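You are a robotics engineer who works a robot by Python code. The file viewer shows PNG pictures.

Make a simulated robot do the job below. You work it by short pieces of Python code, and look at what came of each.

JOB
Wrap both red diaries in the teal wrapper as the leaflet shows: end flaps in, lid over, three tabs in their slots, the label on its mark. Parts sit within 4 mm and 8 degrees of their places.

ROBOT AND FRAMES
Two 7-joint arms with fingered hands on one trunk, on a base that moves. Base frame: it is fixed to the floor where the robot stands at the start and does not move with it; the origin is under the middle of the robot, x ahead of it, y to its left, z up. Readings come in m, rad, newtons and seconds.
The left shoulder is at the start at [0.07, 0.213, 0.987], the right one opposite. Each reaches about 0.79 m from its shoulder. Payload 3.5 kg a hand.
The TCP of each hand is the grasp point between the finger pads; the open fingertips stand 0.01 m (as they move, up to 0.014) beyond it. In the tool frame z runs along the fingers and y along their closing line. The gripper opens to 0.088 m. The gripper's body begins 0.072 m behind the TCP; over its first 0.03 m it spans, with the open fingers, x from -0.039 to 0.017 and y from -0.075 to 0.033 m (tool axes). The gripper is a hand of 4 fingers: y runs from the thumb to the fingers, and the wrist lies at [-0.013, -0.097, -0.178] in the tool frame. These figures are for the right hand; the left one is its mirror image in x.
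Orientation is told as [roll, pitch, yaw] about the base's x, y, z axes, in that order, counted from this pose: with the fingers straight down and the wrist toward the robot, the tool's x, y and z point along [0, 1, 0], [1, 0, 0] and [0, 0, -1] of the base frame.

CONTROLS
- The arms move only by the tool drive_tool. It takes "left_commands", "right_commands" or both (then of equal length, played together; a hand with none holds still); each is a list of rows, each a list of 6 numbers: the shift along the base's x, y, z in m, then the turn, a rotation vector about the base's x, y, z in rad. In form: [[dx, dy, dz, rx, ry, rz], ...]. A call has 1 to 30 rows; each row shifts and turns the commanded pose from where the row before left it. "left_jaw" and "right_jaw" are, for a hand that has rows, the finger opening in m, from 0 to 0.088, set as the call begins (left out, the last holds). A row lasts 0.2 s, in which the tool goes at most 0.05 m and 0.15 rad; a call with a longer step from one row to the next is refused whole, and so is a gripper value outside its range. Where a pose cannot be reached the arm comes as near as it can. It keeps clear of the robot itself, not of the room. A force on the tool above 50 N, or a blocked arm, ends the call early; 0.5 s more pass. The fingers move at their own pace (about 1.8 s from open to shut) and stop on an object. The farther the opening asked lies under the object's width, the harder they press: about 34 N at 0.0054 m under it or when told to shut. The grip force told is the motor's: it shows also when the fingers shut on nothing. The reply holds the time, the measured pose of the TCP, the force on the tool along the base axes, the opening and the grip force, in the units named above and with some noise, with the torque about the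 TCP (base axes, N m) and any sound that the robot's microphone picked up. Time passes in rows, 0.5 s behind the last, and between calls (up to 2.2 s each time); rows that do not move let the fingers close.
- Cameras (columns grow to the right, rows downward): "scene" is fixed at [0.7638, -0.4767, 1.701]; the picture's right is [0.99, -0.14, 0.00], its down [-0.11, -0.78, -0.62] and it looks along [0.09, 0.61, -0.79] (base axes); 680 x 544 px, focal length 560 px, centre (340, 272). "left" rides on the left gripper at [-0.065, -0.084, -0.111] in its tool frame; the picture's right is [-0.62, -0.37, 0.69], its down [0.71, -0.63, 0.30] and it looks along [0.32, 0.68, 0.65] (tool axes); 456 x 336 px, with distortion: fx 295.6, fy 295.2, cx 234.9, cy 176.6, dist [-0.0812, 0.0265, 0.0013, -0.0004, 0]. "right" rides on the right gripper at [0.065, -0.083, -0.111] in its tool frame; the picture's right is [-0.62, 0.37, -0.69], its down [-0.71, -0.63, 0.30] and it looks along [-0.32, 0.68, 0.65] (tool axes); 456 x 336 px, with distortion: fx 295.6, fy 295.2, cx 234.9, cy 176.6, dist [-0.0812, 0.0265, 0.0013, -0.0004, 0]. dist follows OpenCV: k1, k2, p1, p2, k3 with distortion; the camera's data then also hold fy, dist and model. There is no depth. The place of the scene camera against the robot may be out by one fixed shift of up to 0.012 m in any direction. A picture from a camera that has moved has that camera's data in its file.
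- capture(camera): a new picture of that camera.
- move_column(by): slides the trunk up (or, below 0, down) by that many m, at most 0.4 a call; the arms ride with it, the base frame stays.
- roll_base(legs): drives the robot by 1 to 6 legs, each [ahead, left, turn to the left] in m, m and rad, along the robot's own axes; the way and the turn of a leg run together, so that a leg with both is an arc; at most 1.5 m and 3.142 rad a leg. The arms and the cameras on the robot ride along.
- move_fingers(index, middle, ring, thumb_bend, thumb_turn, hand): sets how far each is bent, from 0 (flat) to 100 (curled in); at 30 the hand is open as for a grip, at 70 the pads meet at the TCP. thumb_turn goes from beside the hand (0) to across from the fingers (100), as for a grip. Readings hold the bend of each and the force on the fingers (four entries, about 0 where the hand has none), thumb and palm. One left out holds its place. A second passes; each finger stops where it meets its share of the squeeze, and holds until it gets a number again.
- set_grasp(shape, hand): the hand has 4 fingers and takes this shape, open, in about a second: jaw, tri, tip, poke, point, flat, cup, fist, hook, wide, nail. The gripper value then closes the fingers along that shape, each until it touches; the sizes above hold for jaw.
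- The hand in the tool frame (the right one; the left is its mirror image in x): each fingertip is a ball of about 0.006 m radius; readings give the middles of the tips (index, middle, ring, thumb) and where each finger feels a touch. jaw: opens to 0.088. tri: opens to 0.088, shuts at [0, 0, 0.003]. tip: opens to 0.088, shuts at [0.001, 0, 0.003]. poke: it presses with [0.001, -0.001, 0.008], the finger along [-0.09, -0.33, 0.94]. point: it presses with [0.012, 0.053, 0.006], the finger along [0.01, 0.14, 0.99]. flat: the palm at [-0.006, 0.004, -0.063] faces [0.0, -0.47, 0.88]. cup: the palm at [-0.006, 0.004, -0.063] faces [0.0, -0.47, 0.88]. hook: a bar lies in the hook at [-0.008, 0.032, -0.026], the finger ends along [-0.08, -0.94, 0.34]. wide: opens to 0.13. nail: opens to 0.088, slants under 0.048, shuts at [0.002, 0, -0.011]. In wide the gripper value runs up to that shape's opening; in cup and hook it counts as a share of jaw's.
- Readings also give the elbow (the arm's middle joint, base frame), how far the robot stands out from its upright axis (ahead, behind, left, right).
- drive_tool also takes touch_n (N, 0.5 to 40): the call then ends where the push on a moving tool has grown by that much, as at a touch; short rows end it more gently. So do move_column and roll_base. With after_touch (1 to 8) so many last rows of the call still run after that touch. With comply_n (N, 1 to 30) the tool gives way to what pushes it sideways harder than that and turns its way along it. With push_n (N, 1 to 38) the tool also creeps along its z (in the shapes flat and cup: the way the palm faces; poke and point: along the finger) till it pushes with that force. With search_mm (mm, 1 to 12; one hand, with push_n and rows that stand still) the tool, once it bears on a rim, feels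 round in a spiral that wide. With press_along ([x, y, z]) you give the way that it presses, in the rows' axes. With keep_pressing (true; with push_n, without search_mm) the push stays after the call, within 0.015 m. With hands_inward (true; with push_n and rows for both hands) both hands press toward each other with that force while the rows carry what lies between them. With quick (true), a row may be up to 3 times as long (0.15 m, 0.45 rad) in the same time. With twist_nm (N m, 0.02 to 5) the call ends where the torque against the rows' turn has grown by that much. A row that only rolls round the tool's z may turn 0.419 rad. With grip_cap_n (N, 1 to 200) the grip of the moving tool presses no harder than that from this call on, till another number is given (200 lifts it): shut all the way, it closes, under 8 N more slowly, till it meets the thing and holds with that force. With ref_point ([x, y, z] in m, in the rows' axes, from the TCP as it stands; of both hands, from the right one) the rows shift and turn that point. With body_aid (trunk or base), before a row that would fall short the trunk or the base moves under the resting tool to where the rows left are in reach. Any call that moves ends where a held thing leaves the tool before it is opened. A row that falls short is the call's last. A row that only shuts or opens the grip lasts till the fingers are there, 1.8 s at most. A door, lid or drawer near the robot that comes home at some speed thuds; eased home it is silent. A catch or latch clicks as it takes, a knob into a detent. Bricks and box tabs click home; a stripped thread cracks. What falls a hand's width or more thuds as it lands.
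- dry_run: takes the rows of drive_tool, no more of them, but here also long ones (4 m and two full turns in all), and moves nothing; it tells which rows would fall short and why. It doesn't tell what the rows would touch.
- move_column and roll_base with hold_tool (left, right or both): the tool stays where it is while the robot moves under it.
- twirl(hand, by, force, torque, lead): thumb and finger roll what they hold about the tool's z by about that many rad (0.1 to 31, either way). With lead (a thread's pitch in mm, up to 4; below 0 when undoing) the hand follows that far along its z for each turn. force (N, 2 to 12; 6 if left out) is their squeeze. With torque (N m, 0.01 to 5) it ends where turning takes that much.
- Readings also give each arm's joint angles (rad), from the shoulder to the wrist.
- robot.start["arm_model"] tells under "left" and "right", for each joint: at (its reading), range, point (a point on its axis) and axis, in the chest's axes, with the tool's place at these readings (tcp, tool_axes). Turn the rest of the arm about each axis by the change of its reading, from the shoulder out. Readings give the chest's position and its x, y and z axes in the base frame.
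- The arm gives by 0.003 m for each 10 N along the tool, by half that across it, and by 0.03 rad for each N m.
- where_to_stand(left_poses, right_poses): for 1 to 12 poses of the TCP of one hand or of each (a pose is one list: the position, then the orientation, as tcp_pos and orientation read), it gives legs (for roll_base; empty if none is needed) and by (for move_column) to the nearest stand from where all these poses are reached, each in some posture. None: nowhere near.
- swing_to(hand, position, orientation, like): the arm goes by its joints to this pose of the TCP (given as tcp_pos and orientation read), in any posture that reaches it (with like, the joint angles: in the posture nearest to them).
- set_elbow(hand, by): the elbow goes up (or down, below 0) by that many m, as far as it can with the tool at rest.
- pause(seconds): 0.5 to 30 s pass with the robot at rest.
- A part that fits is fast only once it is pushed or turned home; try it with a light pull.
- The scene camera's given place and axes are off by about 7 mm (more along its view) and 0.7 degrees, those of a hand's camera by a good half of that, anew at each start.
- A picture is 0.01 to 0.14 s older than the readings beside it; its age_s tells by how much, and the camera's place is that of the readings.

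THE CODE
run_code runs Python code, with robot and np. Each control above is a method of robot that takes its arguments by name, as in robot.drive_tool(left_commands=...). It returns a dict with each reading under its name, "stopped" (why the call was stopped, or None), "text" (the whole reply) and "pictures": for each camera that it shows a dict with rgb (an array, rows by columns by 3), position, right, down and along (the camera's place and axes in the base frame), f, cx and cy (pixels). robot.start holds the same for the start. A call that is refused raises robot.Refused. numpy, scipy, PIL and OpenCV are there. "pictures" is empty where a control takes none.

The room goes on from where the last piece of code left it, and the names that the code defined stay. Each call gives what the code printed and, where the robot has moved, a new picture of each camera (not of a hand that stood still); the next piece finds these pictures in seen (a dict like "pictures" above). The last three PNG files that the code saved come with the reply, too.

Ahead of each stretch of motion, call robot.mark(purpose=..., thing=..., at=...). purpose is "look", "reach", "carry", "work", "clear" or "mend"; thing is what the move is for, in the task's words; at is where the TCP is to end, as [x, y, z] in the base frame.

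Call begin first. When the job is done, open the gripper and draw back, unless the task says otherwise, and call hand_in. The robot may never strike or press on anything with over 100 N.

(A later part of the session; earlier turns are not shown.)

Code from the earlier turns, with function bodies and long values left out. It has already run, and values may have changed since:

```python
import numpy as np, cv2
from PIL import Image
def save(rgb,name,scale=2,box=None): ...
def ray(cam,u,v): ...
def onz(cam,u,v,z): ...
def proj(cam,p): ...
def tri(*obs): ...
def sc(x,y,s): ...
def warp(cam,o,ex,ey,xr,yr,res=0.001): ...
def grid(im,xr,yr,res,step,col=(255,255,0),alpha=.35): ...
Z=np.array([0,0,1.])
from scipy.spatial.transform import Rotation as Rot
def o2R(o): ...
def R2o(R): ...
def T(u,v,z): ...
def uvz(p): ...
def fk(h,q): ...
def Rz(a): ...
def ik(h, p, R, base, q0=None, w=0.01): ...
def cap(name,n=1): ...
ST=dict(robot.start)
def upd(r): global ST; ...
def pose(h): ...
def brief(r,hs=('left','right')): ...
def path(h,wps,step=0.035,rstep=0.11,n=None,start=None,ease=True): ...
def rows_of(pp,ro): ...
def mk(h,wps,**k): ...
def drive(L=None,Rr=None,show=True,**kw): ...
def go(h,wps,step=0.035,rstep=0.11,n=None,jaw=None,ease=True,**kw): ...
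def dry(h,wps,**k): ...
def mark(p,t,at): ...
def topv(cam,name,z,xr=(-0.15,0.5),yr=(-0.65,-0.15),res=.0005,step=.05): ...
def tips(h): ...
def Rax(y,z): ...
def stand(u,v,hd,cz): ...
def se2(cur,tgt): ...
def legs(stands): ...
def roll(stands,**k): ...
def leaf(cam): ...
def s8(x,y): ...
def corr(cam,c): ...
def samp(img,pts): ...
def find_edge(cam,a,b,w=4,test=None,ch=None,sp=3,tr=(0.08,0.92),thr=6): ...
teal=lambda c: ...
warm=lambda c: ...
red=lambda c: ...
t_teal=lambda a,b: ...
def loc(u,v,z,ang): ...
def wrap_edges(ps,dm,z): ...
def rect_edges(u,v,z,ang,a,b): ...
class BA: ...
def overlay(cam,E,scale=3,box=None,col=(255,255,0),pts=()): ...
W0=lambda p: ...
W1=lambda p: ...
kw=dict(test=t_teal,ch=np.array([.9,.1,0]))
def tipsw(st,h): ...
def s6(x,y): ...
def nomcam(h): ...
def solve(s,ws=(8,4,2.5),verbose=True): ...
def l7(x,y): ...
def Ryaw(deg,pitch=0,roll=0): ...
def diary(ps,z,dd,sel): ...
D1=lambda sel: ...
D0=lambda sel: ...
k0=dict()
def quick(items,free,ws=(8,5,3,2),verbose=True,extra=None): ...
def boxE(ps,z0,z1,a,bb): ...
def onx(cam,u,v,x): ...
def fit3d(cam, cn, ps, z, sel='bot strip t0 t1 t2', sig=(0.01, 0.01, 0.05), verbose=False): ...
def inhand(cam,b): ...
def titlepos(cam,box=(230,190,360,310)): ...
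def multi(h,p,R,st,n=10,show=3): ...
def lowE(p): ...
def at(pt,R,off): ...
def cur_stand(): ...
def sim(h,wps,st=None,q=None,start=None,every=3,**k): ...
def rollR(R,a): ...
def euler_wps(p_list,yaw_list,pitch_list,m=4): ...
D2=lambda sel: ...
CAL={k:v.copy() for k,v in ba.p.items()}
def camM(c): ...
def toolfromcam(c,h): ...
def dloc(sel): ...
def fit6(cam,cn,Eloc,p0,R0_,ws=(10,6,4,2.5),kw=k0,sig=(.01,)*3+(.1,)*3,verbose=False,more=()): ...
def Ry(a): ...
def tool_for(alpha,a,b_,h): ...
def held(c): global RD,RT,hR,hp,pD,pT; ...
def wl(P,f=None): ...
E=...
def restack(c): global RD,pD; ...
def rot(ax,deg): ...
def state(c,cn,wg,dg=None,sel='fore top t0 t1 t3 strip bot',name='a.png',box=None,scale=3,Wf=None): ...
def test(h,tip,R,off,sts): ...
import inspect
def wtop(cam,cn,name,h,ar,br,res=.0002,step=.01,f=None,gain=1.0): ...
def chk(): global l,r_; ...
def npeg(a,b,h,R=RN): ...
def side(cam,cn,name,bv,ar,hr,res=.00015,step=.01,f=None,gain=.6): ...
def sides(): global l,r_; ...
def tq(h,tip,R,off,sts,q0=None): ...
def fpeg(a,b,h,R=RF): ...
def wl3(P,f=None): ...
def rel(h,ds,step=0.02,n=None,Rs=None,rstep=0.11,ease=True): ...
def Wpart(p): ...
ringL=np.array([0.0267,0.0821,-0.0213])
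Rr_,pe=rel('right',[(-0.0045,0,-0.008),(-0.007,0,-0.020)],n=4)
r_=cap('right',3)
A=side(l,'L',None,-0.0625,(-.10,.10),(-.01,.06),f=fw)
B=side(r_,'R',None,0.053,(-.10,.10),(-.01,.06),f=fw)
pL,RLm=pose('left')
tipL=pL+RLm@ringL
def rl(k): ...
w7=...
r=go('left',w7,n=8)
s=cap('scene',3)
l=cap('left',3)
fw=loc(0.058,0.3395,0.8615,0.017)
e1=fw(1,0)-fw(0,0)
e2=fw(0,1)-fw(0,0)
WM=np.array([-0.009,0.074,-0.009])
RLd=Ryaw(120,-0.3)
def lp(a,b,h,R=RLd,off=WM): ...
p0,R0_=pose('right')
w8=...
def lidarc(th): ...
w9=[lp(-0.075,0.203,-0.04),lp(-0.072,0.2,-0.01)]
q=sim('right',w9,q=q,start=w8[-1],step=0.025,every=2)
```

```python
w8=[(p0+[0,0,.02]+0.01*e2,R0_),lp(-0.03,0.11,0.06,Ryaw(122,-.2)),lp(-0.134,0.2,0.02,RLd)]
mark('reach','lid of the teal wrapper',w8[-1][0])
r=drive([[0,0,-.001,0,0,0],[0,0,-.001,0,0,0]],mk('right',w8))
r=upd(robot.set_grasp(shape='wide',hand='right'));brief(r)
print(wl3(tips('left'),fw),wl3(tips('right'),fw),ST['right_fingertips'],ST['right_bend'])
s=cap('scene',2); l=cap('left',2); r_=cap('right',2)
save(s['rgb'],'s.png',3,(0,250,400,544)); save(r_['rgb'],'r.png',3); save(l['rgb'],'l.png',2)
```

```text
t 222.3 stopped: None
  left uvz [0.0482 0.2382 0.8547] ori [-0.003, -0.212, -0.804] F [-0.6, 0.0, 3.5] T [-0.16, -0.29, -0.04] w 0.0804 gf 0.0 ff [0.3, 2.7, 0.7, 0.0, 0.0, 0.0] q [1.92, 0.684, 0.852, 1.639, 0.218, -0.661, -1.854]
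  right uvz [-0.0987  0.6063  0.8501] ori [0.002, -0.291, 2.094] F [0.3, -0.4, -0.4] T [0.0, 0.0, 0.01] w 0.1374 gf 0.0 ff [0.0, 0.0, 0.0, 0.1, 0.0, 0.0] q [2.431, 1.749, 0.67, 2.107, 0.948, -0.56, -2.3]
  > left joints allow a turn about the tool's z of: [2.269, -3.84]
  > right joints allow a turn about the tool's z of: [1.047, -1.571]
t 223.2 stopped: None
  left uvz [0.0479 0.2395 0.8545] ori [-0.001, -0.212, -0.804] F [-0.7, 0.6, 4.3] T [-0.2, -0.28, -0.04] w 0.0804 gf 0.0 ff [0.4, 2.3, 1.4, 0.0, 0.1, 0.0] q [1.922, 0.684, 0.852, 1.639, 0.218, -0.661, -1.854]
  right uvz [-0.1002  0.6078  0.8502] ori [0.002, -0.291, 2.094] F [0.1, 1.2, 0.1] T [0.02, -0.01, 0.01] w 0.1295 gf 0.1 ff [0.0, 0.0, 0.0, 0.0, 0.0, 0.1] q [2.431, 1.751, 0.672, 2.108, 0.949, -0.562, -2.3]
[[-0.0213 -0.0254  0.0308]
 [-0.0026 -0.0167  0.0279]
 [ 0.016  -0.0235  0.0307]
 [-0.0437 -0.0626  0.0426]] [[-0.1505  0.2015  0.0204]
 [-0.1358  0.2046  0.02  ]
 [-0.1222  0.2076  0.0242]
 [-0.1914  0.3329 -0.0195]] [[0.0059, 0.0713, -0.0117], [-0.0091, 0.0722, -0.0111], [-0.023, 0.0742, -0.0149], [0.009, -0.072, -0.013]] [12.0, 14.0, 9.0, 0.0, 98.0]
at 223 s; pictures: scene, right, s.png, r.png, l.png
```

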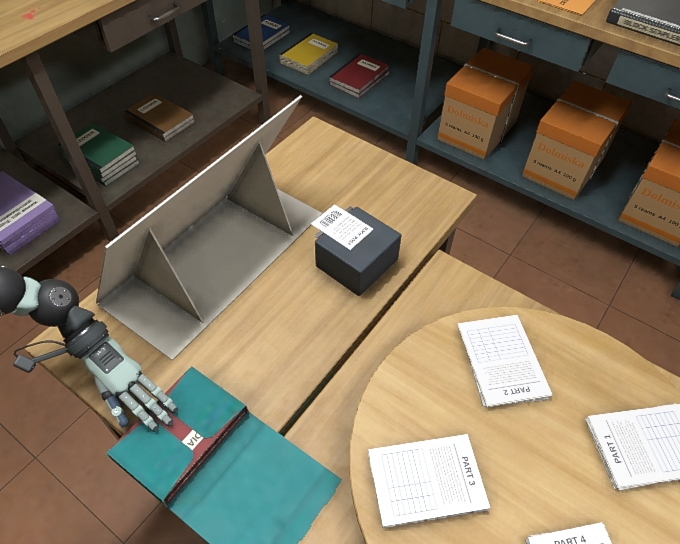

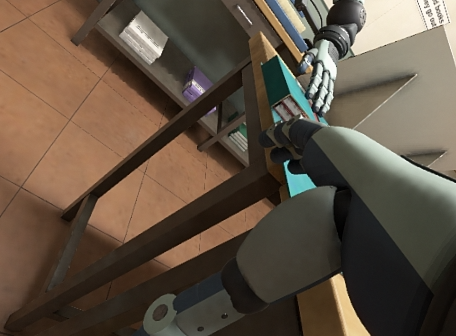

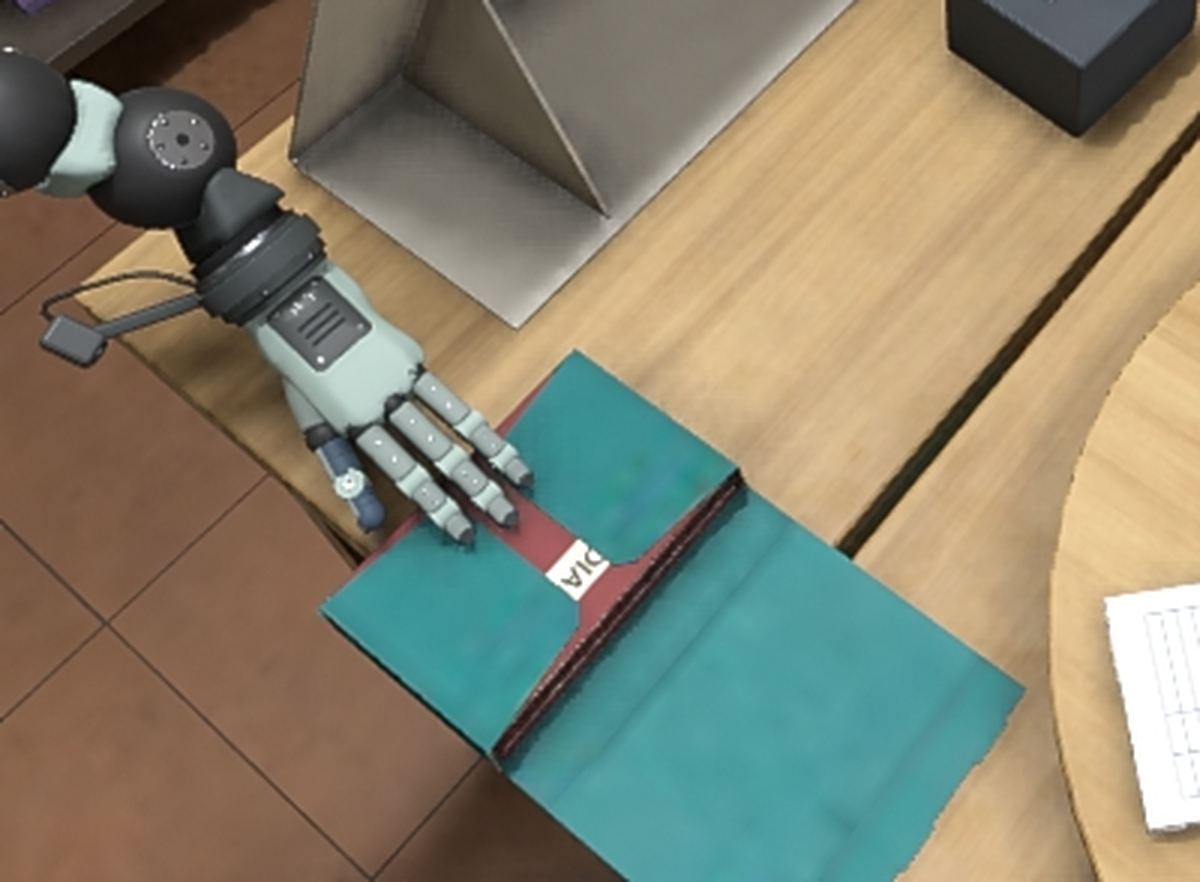

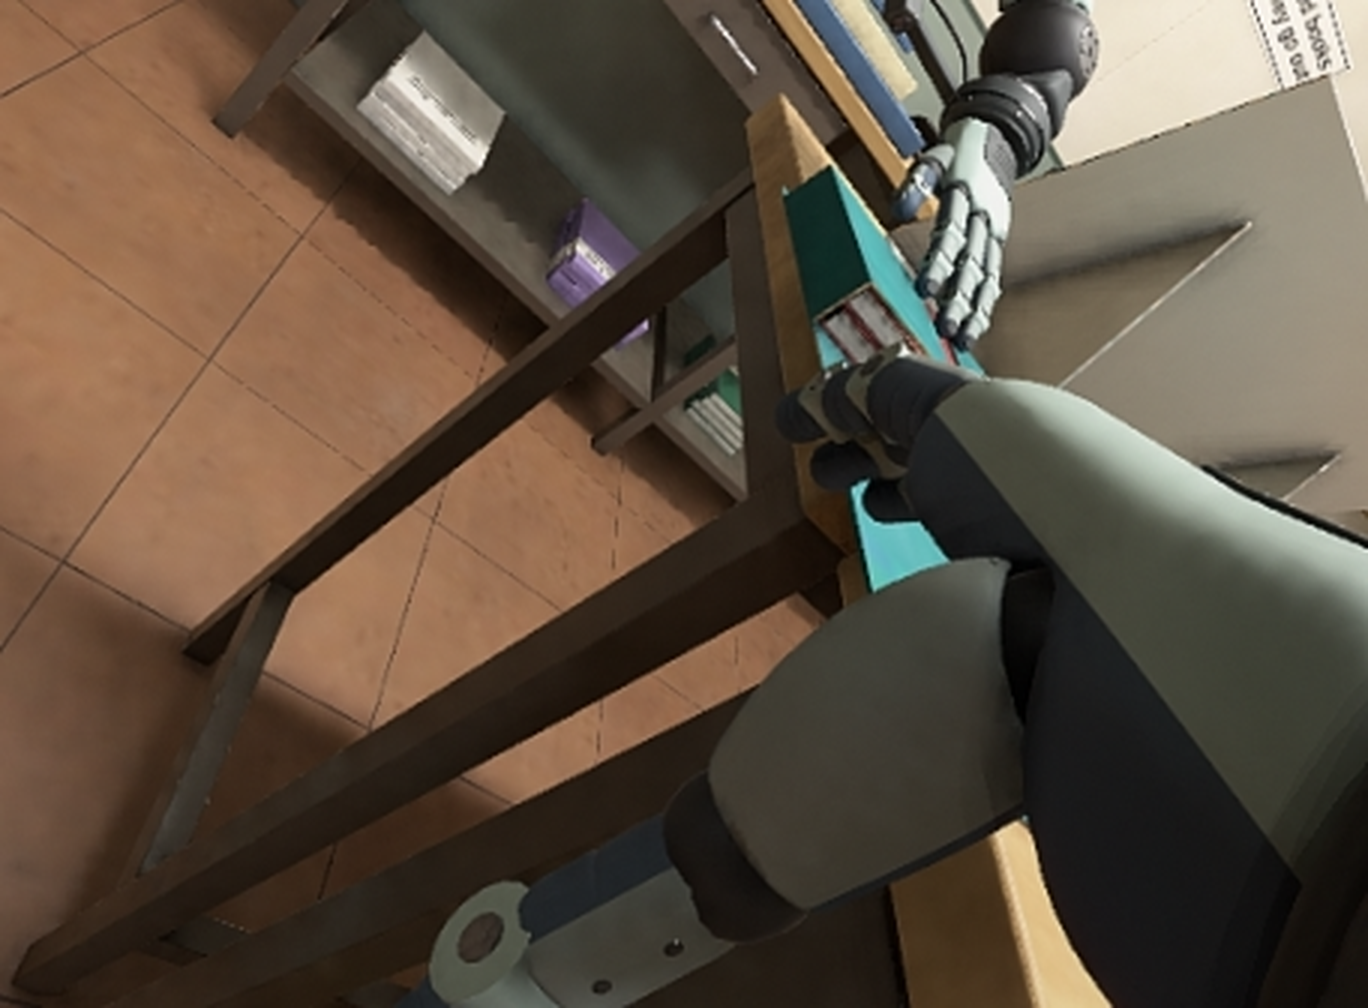

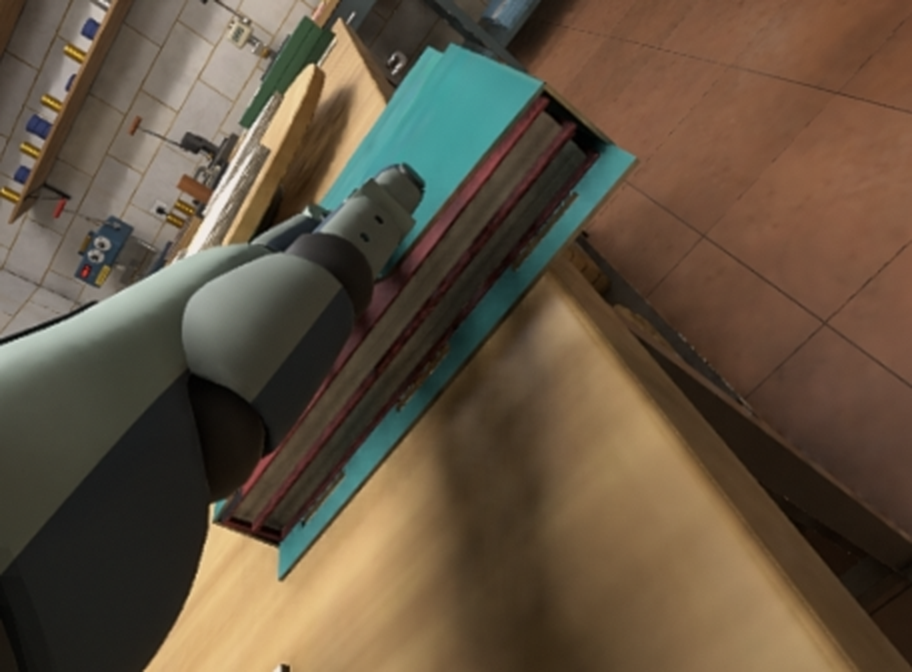

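```python
cR=corr(r_,CAL['R'])
for px in [(1025,825),(1085,960),(862,556)]:
    print(uvz(onz(cR,np.array(px)/3.,0.859)).round(4))
E=[(T(0.025,0.47,0.86),T(0.025,0.75,0.86)),(T(0.005,0.01,0.86),T(0.005,0.457,0.86)),(fw(-.0885,.06),fw(-.0885,.24)),(fw(-.0885,.24),fw(.0885,.24))]
Image.fromarray(overlay(cR,E,3)).save('a.png')
```

```text
Traceback (most recent call last):
  File "code99", line 4, in <module>
    print(uvz(onz(cR,np.array(px)/3.,0.859)).round(4))
              ~~~^^^^^^^^^^^^^^^^^^^^^^^^^^
TypeError: onz() missing 1 required positional argument: 'z'
at 223 s; pictures: none, as the robot has not moved
```

```python
for px in [(1025,825),(1085,960),(862,556)]:
    print(uvz(onz(cR,px[0]/3.,px[1]/3.,0.859)).round(4))
E=[(T(0.025,0.47,0.86),T(0.025,0.75,0.86)),(T(0.005,0.01,0.86),T(0.005,0.457,0.86)),(fw(-.0885,.06),fw(-.0885,.24)),(fw(-.0885,.24),fw(.0885,.24))]
Image.fromarray(overlay(cR,E,3)).save('a.png')
```

```text
[0.0474 0.5774 0.859 ]
[0.0652 0.6106 0.859 ]
[-0.0239  0.5227  0.859 ]
at 223 s; pictures: a.png
```

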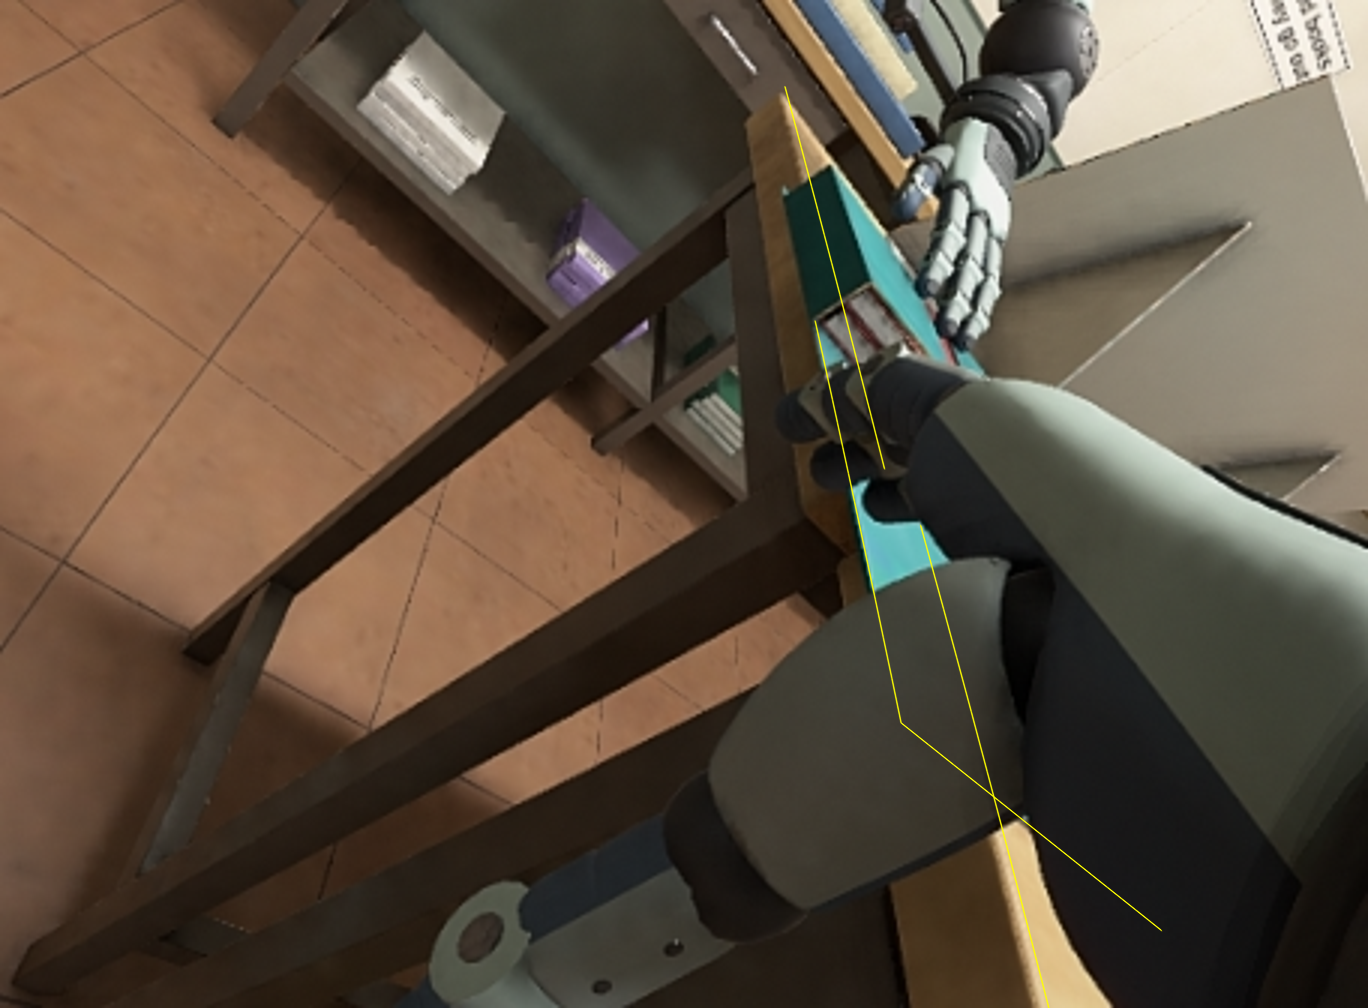

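```python
WM=np.array(ST['right_fingertips'][1])
w9=[lp(-0.130,0.204,-0.035,off=WM),lp(-0.115,0.204,-0.046,off=WM),lp(-0.074,0.204,-0.044,off=WM),lp(-0.071,0.2,-0.012,off=WM)]
for th,a,yw,pt in [(20,-.07,120,-.3),(40,-.06,122,-.3),(60,-.035,126,-.28),(80,-.012,130,-.25),(100,0.0,133,-.22)]:
    w9.append(lp(a,*lidarc(th),Ryaw(yw,pt),off=WM))
rows=mk('right',w9,step=0.022);print(len(rows),robot.dry_run(right_commands=rows)['text'])
mark('work','lid of the teal wrapper',w9[-1][0])
r=drive(None,rows)
print(wl3(tips('left'),fw),wl3(tips('right'),fw),r.get('right_touch'),r['left_contact_force'])
s=cap('scene',3); l=cap('left',2); r_=cap('right',3)
save(s['rgb'],'s.png',4,(0,280,340,544)); save(r_['rgb'],'r.png',3); save(l['rgb'],'l.png',2)
```

```text
22 every row is in reach
right fingertips at the last pose, as now bent (base frame): [[0.605, -0.155, 0.997], [0.615, -0.144, 0.996], [0.624, -0.133, 1.0], [0.699, -0.258, 0.966]]
t 228.1 stopped: None
  right uvz [0.0501 0.4505 0.969 ] ori [-0.001, -0.221, 2.32] F [-0.1, -0.7, -0.3] T [0.02, 0.01, 0.0] w 0.1297 gf 0.1 ff [0.4, 0.0, 0.0, 0.0, 0.0, 0.0] q [2.227, 0.777, 0.827, 1.707, 0.284, -0.792, -1.686]
  > right joints allow a turn about the tool's z of: [3.491, -2.443]
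[[-0.0213 -0.0255  0.0312]
 [-0.0031 -0.0157  0.0275]
 [ 0.0164 -0.0226  0.0301]
 [-0.0437 -0.0626  0.043 ]] [[-0.0114  0.0446  0.1347]
 [ 0.002   0.0441  0.1353]
 [ 0.0167  0.0463  0.1375]
 [-0.0135  0.1836  0.1046]] [[0.0073, 0.0755, -0.0089], None, None, None] [1.3, -1.8, 5.2]
at 228 s; pictures: scene, right, s.png, r.png, l.png
```

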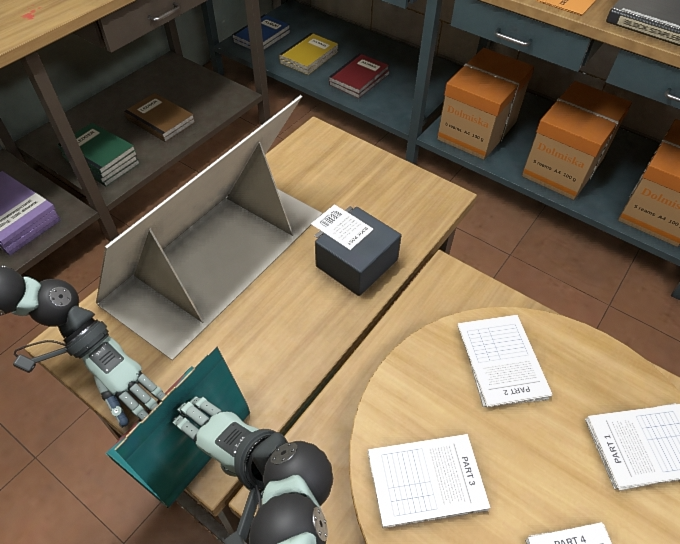

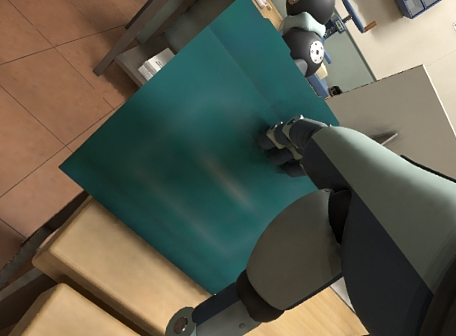

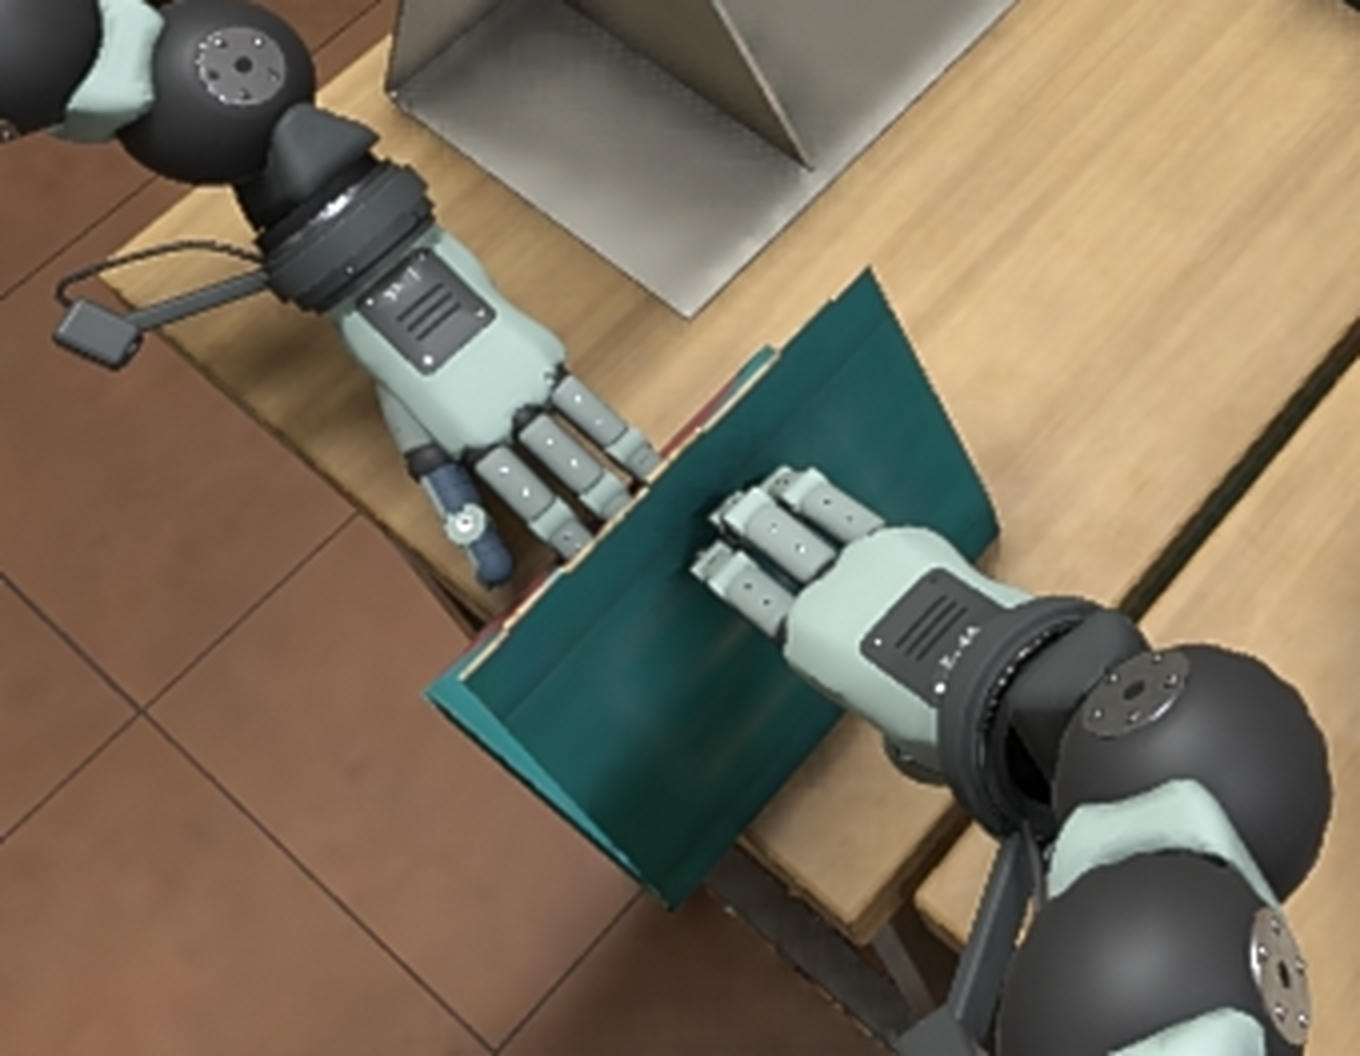

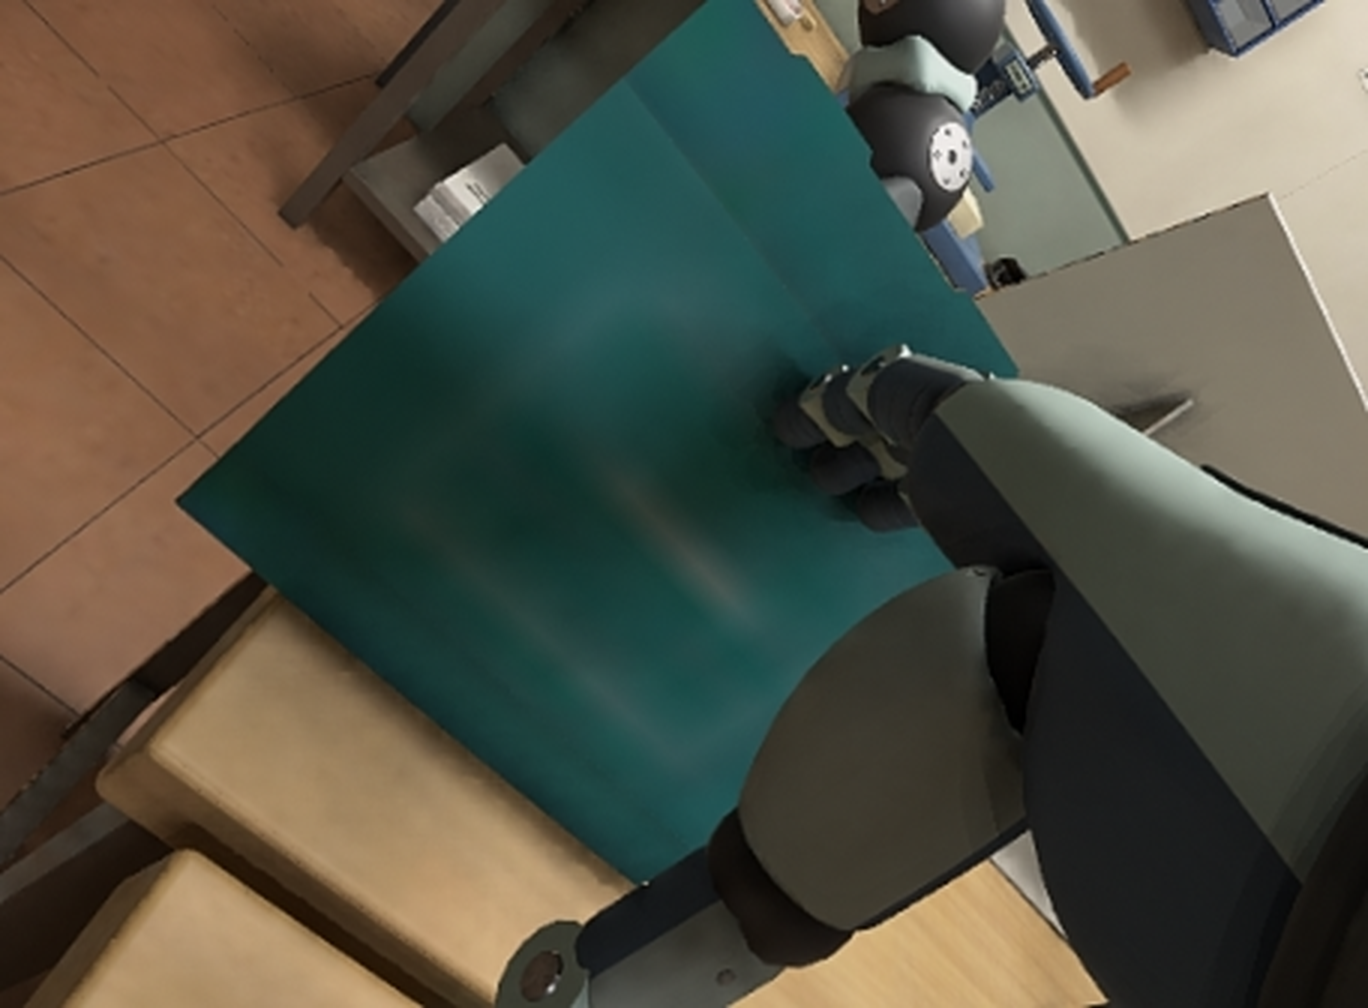

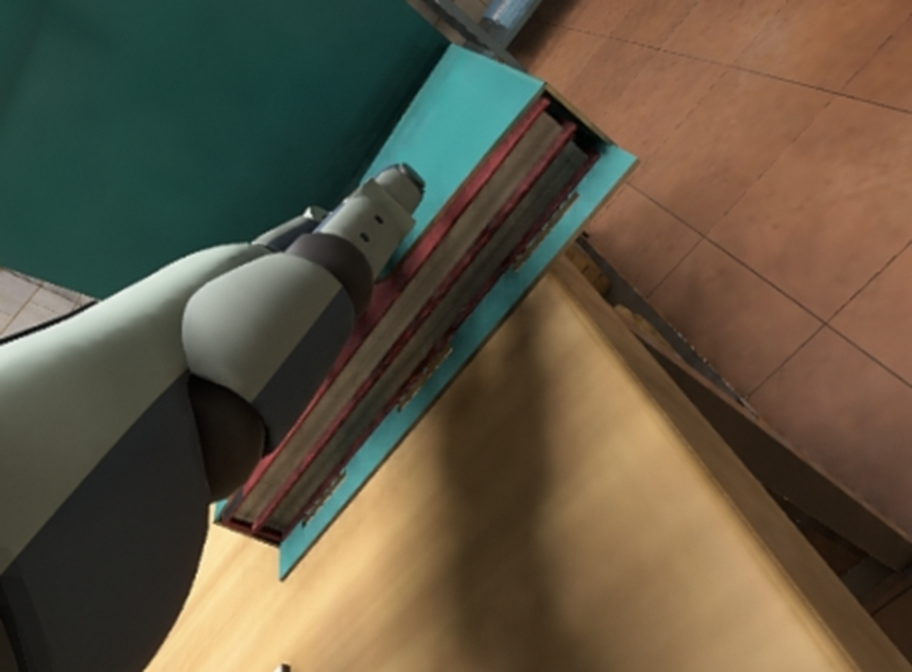

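```python
W10=np.array([-0.009,0.056,0.0])
def lid2(th,r=0.100):
    t=np.radians(th);return 0.058+r*np.cos(t)+0.007*np.sin(t),0.031+r*np.sin(t)-0.007*np.cos(t)
w10=[lp(0.004,*lid2(112),Ryaw(134,-.21),off=(W10+WM)/2),lp(0.006,*lid2(128),Ryaw(136,-.2),off=W10),lp(0.006,*lid2(143),Ryaw(136,-.18),off=W10),lp(0.006,*lid2(157),Ryaw(136,-.17),off=W10)]
mark('work','lid of the teal wrapper',w10[-1][0])
r=go('right',w10,step=0.018,jaw=0.10)
print(wl3(tips('left'),fw),wl3(tips('right'),fw),ST['right_fingertips'],r.get('right_touch'),r['left_contact_force'])
s=cap('scene',3); l=cap('left',2); r_=cap('right',3)
save(s['rgb'],'s.png',4,(0,280,340,544)); save(r_['rgb'],'r.png',3); save(l['rgb'],'l.png',2)
```

```text
t 230.7 stopped: None
  right uvz [0.0535 0.3649 0.9295] ori [0.0, -0.175, 2.377] F [-0.3, -0.5, 1.4] T [-0.01, 0.02, 0.0] w 0.1027 gf 0.1 ff [0.0, 0.5, 0.0, 0.0, 0.0, 0.1] q [2.075, 0.541, 0.909, 1.648, 0.241, -0.656, -1.627]
  > right joints allow a turn about the tool's z of: [2.967, -2.269]
[[-0.0203 -0.0262  0.0314]
 [-0.0029 -0.0173  0.0293]
 [ 0.0166 -0.0236  0.0355]
 [-0.0439 -0.0637  0.0435]] [[-0.01   -0.028   0.0795]
 [ 0.0039 -0.0304  0.0793]
 [ 0.0185 -0.03    0.0811]
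 [-0.0049  0.0808  0.0596]] [[0.0049, 0.0546, -0.002], [-0.009, 0.0568, -0.0014], [-0.0236, 0.0567, -0.0033], [0.0002, -0.0561, -0.0014]] [None, [-0.0067, 0.0605, 0.0046], None, None] [0.0, -0.9, 4.3]
at 231 s; pictures: scene, right, left, s.png, r.png, l.png
```

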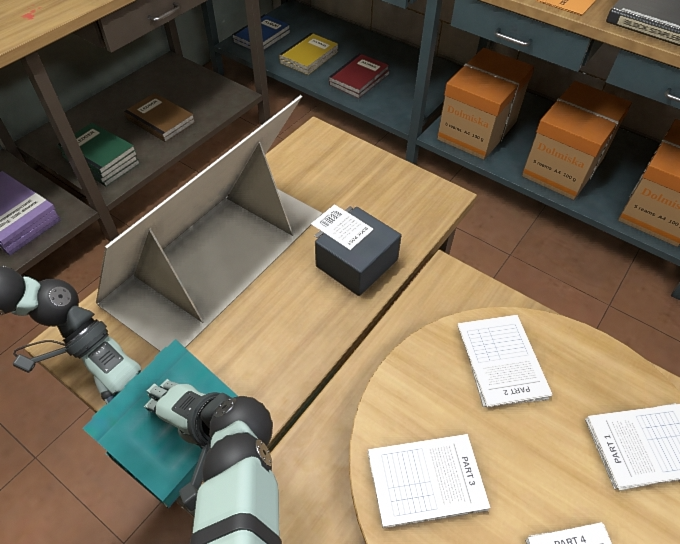

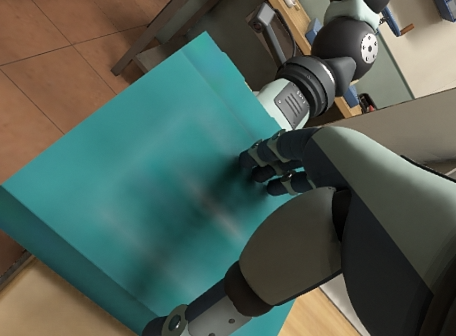

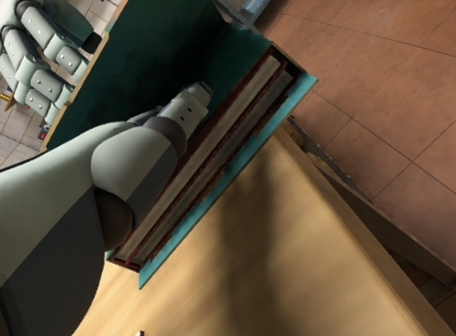

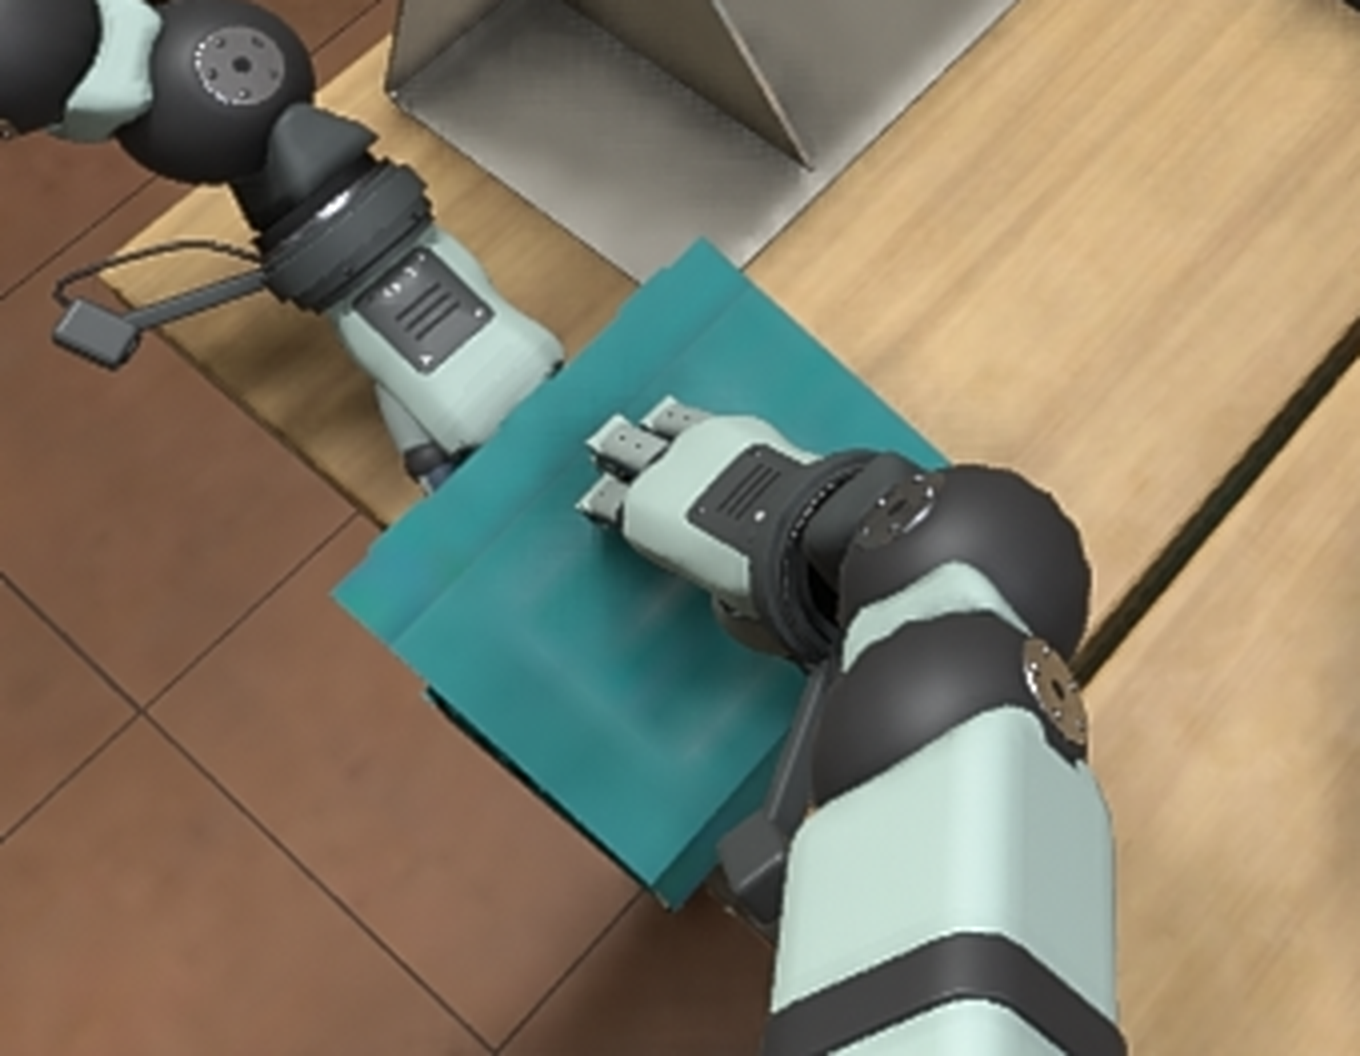

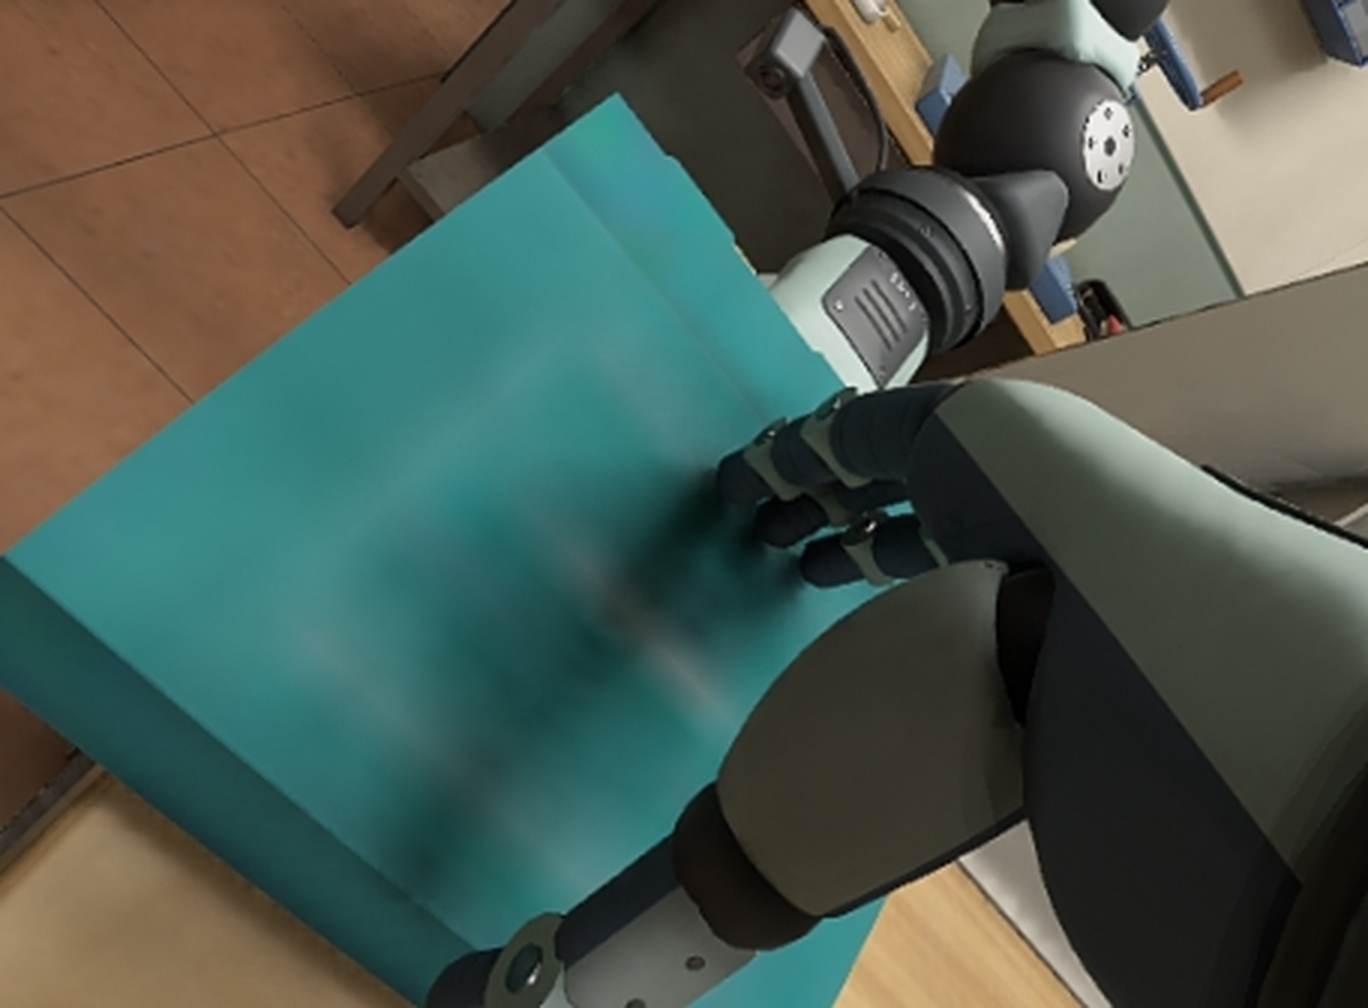

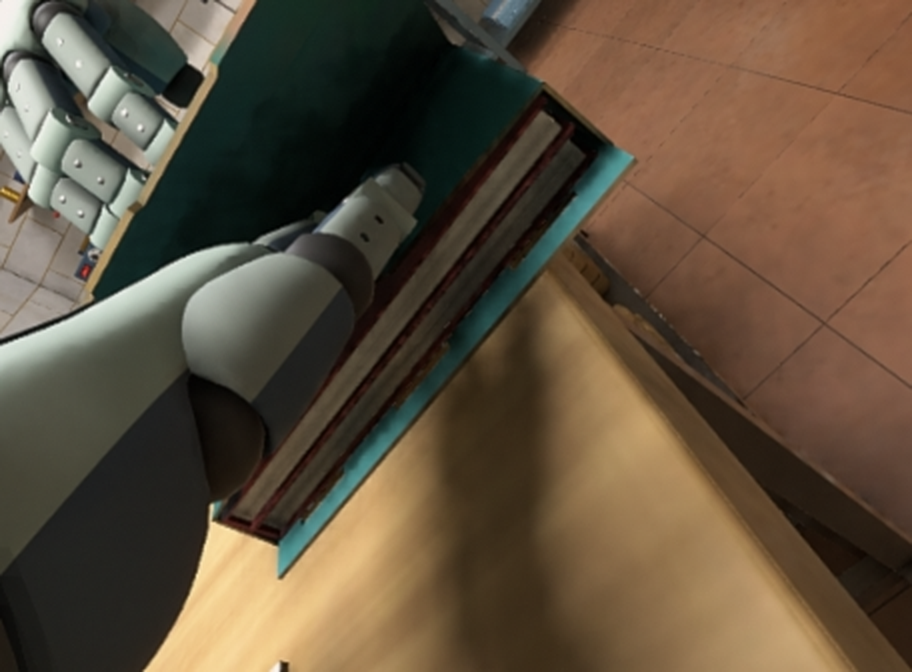

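```python
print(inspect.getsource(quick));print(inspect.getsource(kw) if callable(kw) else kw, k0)
LD=[0.031,0.1215,0.028]
def prof(an,ld=None,off=0.00075):
    ld=LD if ld is None else ld
    C=[np.array([0.0595,-0.00075])];N=[]
    for L_,t in zip(ld,an):
        C.append(C[-1]+L_*np.array([np.cos(t),np.sin(t)]));N.append(np.array([np.sin(t),-np.cos(t)]))
    return C,N
def LidE(sel):
    def F(p):
        f=loc(p['w1'][0],p['w1'][1],p['zw'][0],p['w1'][2]);C,N=prof(p['an'],p['ld']);o=.00075;hl=p['hl'][0]
        def P(a,i,k,t=None):
            c=C[i]+N[k]*o if t is None else C[k]+(C[k+1]-C[k])*t+N[k]*o
            return f(a,c[0],c[1])
        E={}
        for nm,sg in(('n',-1),('f',1)):
            for k,w_ in enumerate('wlp'): E[w_+nm]=(P(sg*hl,0,k,.05),P(sg*hl,0,k,.95))
        E['c2']=(P(-hl,1,1),P(hl,1,1));E['c3']=(P(-hl,2,1),P(hl,2,1));E['c1']=(P(-hl,0,0),P(hl,0,0))
        for i,(a0,a1) in enumerate([(-hl,-.073),(-.043,-.015),(.015,.043),(.073,hl)]): E['e%d'%i]=(P(a0,3,2),P(a1,3,2))
        E['fr']=(f(-hl,-.0734),f(hl,-.0734));E['sn']=(f(-hl,-.0734),f(-hl,-.06));E['sf']=(f(hl,-.0734),f(hl,-.06))
        return [E[k] for k in sel.split()]
    return F
def lidfit(items,an,wg,sw=[.002,.002,.02],sl=[.0005,.001,.0005],ws=(10,6,3,2.5),name='a.png',scale=3,box=None):
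    b=quick([(c,cn,LidE(sel),kk) for c,cn,sel,kk in items],dict(w1=(wg,sw),an=(np.radians(an),[.15,.15,.3]),ld=(LD,sl),hl=([.0885],[.0004]),zw=([.8615],[.001])),ws=ws)
    print('angles',np.degrees(b.p['an']).round(1),[c.round(4) for c in prof(b.p['an'],b.p['ld'])[0]])
    return b
b=lidfit([(s,'S','ln lf pn pf e0 e1 e2 e3 wn',kw),(r_,'R','ln pn e0 e1 c1 wn',kw),(r_,'R','c2',k0),(l,'L','fr sn sf',kw)],[93,156,157],[0.058,0.3395,0.017])
Image.fromarray(b.draw([0],4,(40,300,360,544))).save('a.png');Image.fromarray(b.draw([1,2],3,None)).save('b.png');Image.fromarray(b.draw([3],2,None)).save('c.png')
```

```text
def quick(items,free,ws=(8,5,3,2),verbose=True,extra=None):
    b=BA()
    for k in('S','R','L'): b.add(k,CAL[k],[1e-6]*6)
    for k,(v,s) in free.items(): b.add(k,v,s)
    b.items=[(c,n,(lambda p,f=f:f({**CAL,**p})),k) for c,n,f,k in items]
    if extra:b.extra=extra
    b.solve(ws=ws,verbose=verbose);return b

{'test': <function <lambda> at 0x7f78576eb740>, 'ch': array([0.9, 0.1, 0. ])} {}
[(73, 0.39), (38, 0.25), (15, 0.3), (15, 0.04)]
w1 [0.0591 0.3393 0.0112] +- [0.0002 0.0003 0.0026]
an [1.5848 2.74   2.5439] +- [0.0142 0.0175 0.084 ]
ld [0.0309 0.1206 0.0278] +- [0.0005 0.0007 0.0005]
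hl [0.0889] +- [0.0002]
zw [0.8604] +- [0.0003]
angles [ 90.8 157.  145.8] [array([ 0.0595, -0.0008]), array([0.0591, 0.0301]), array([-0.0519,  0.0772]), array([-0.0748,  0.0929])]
at 231 s; pictures: a.png, b.png, c.png
```

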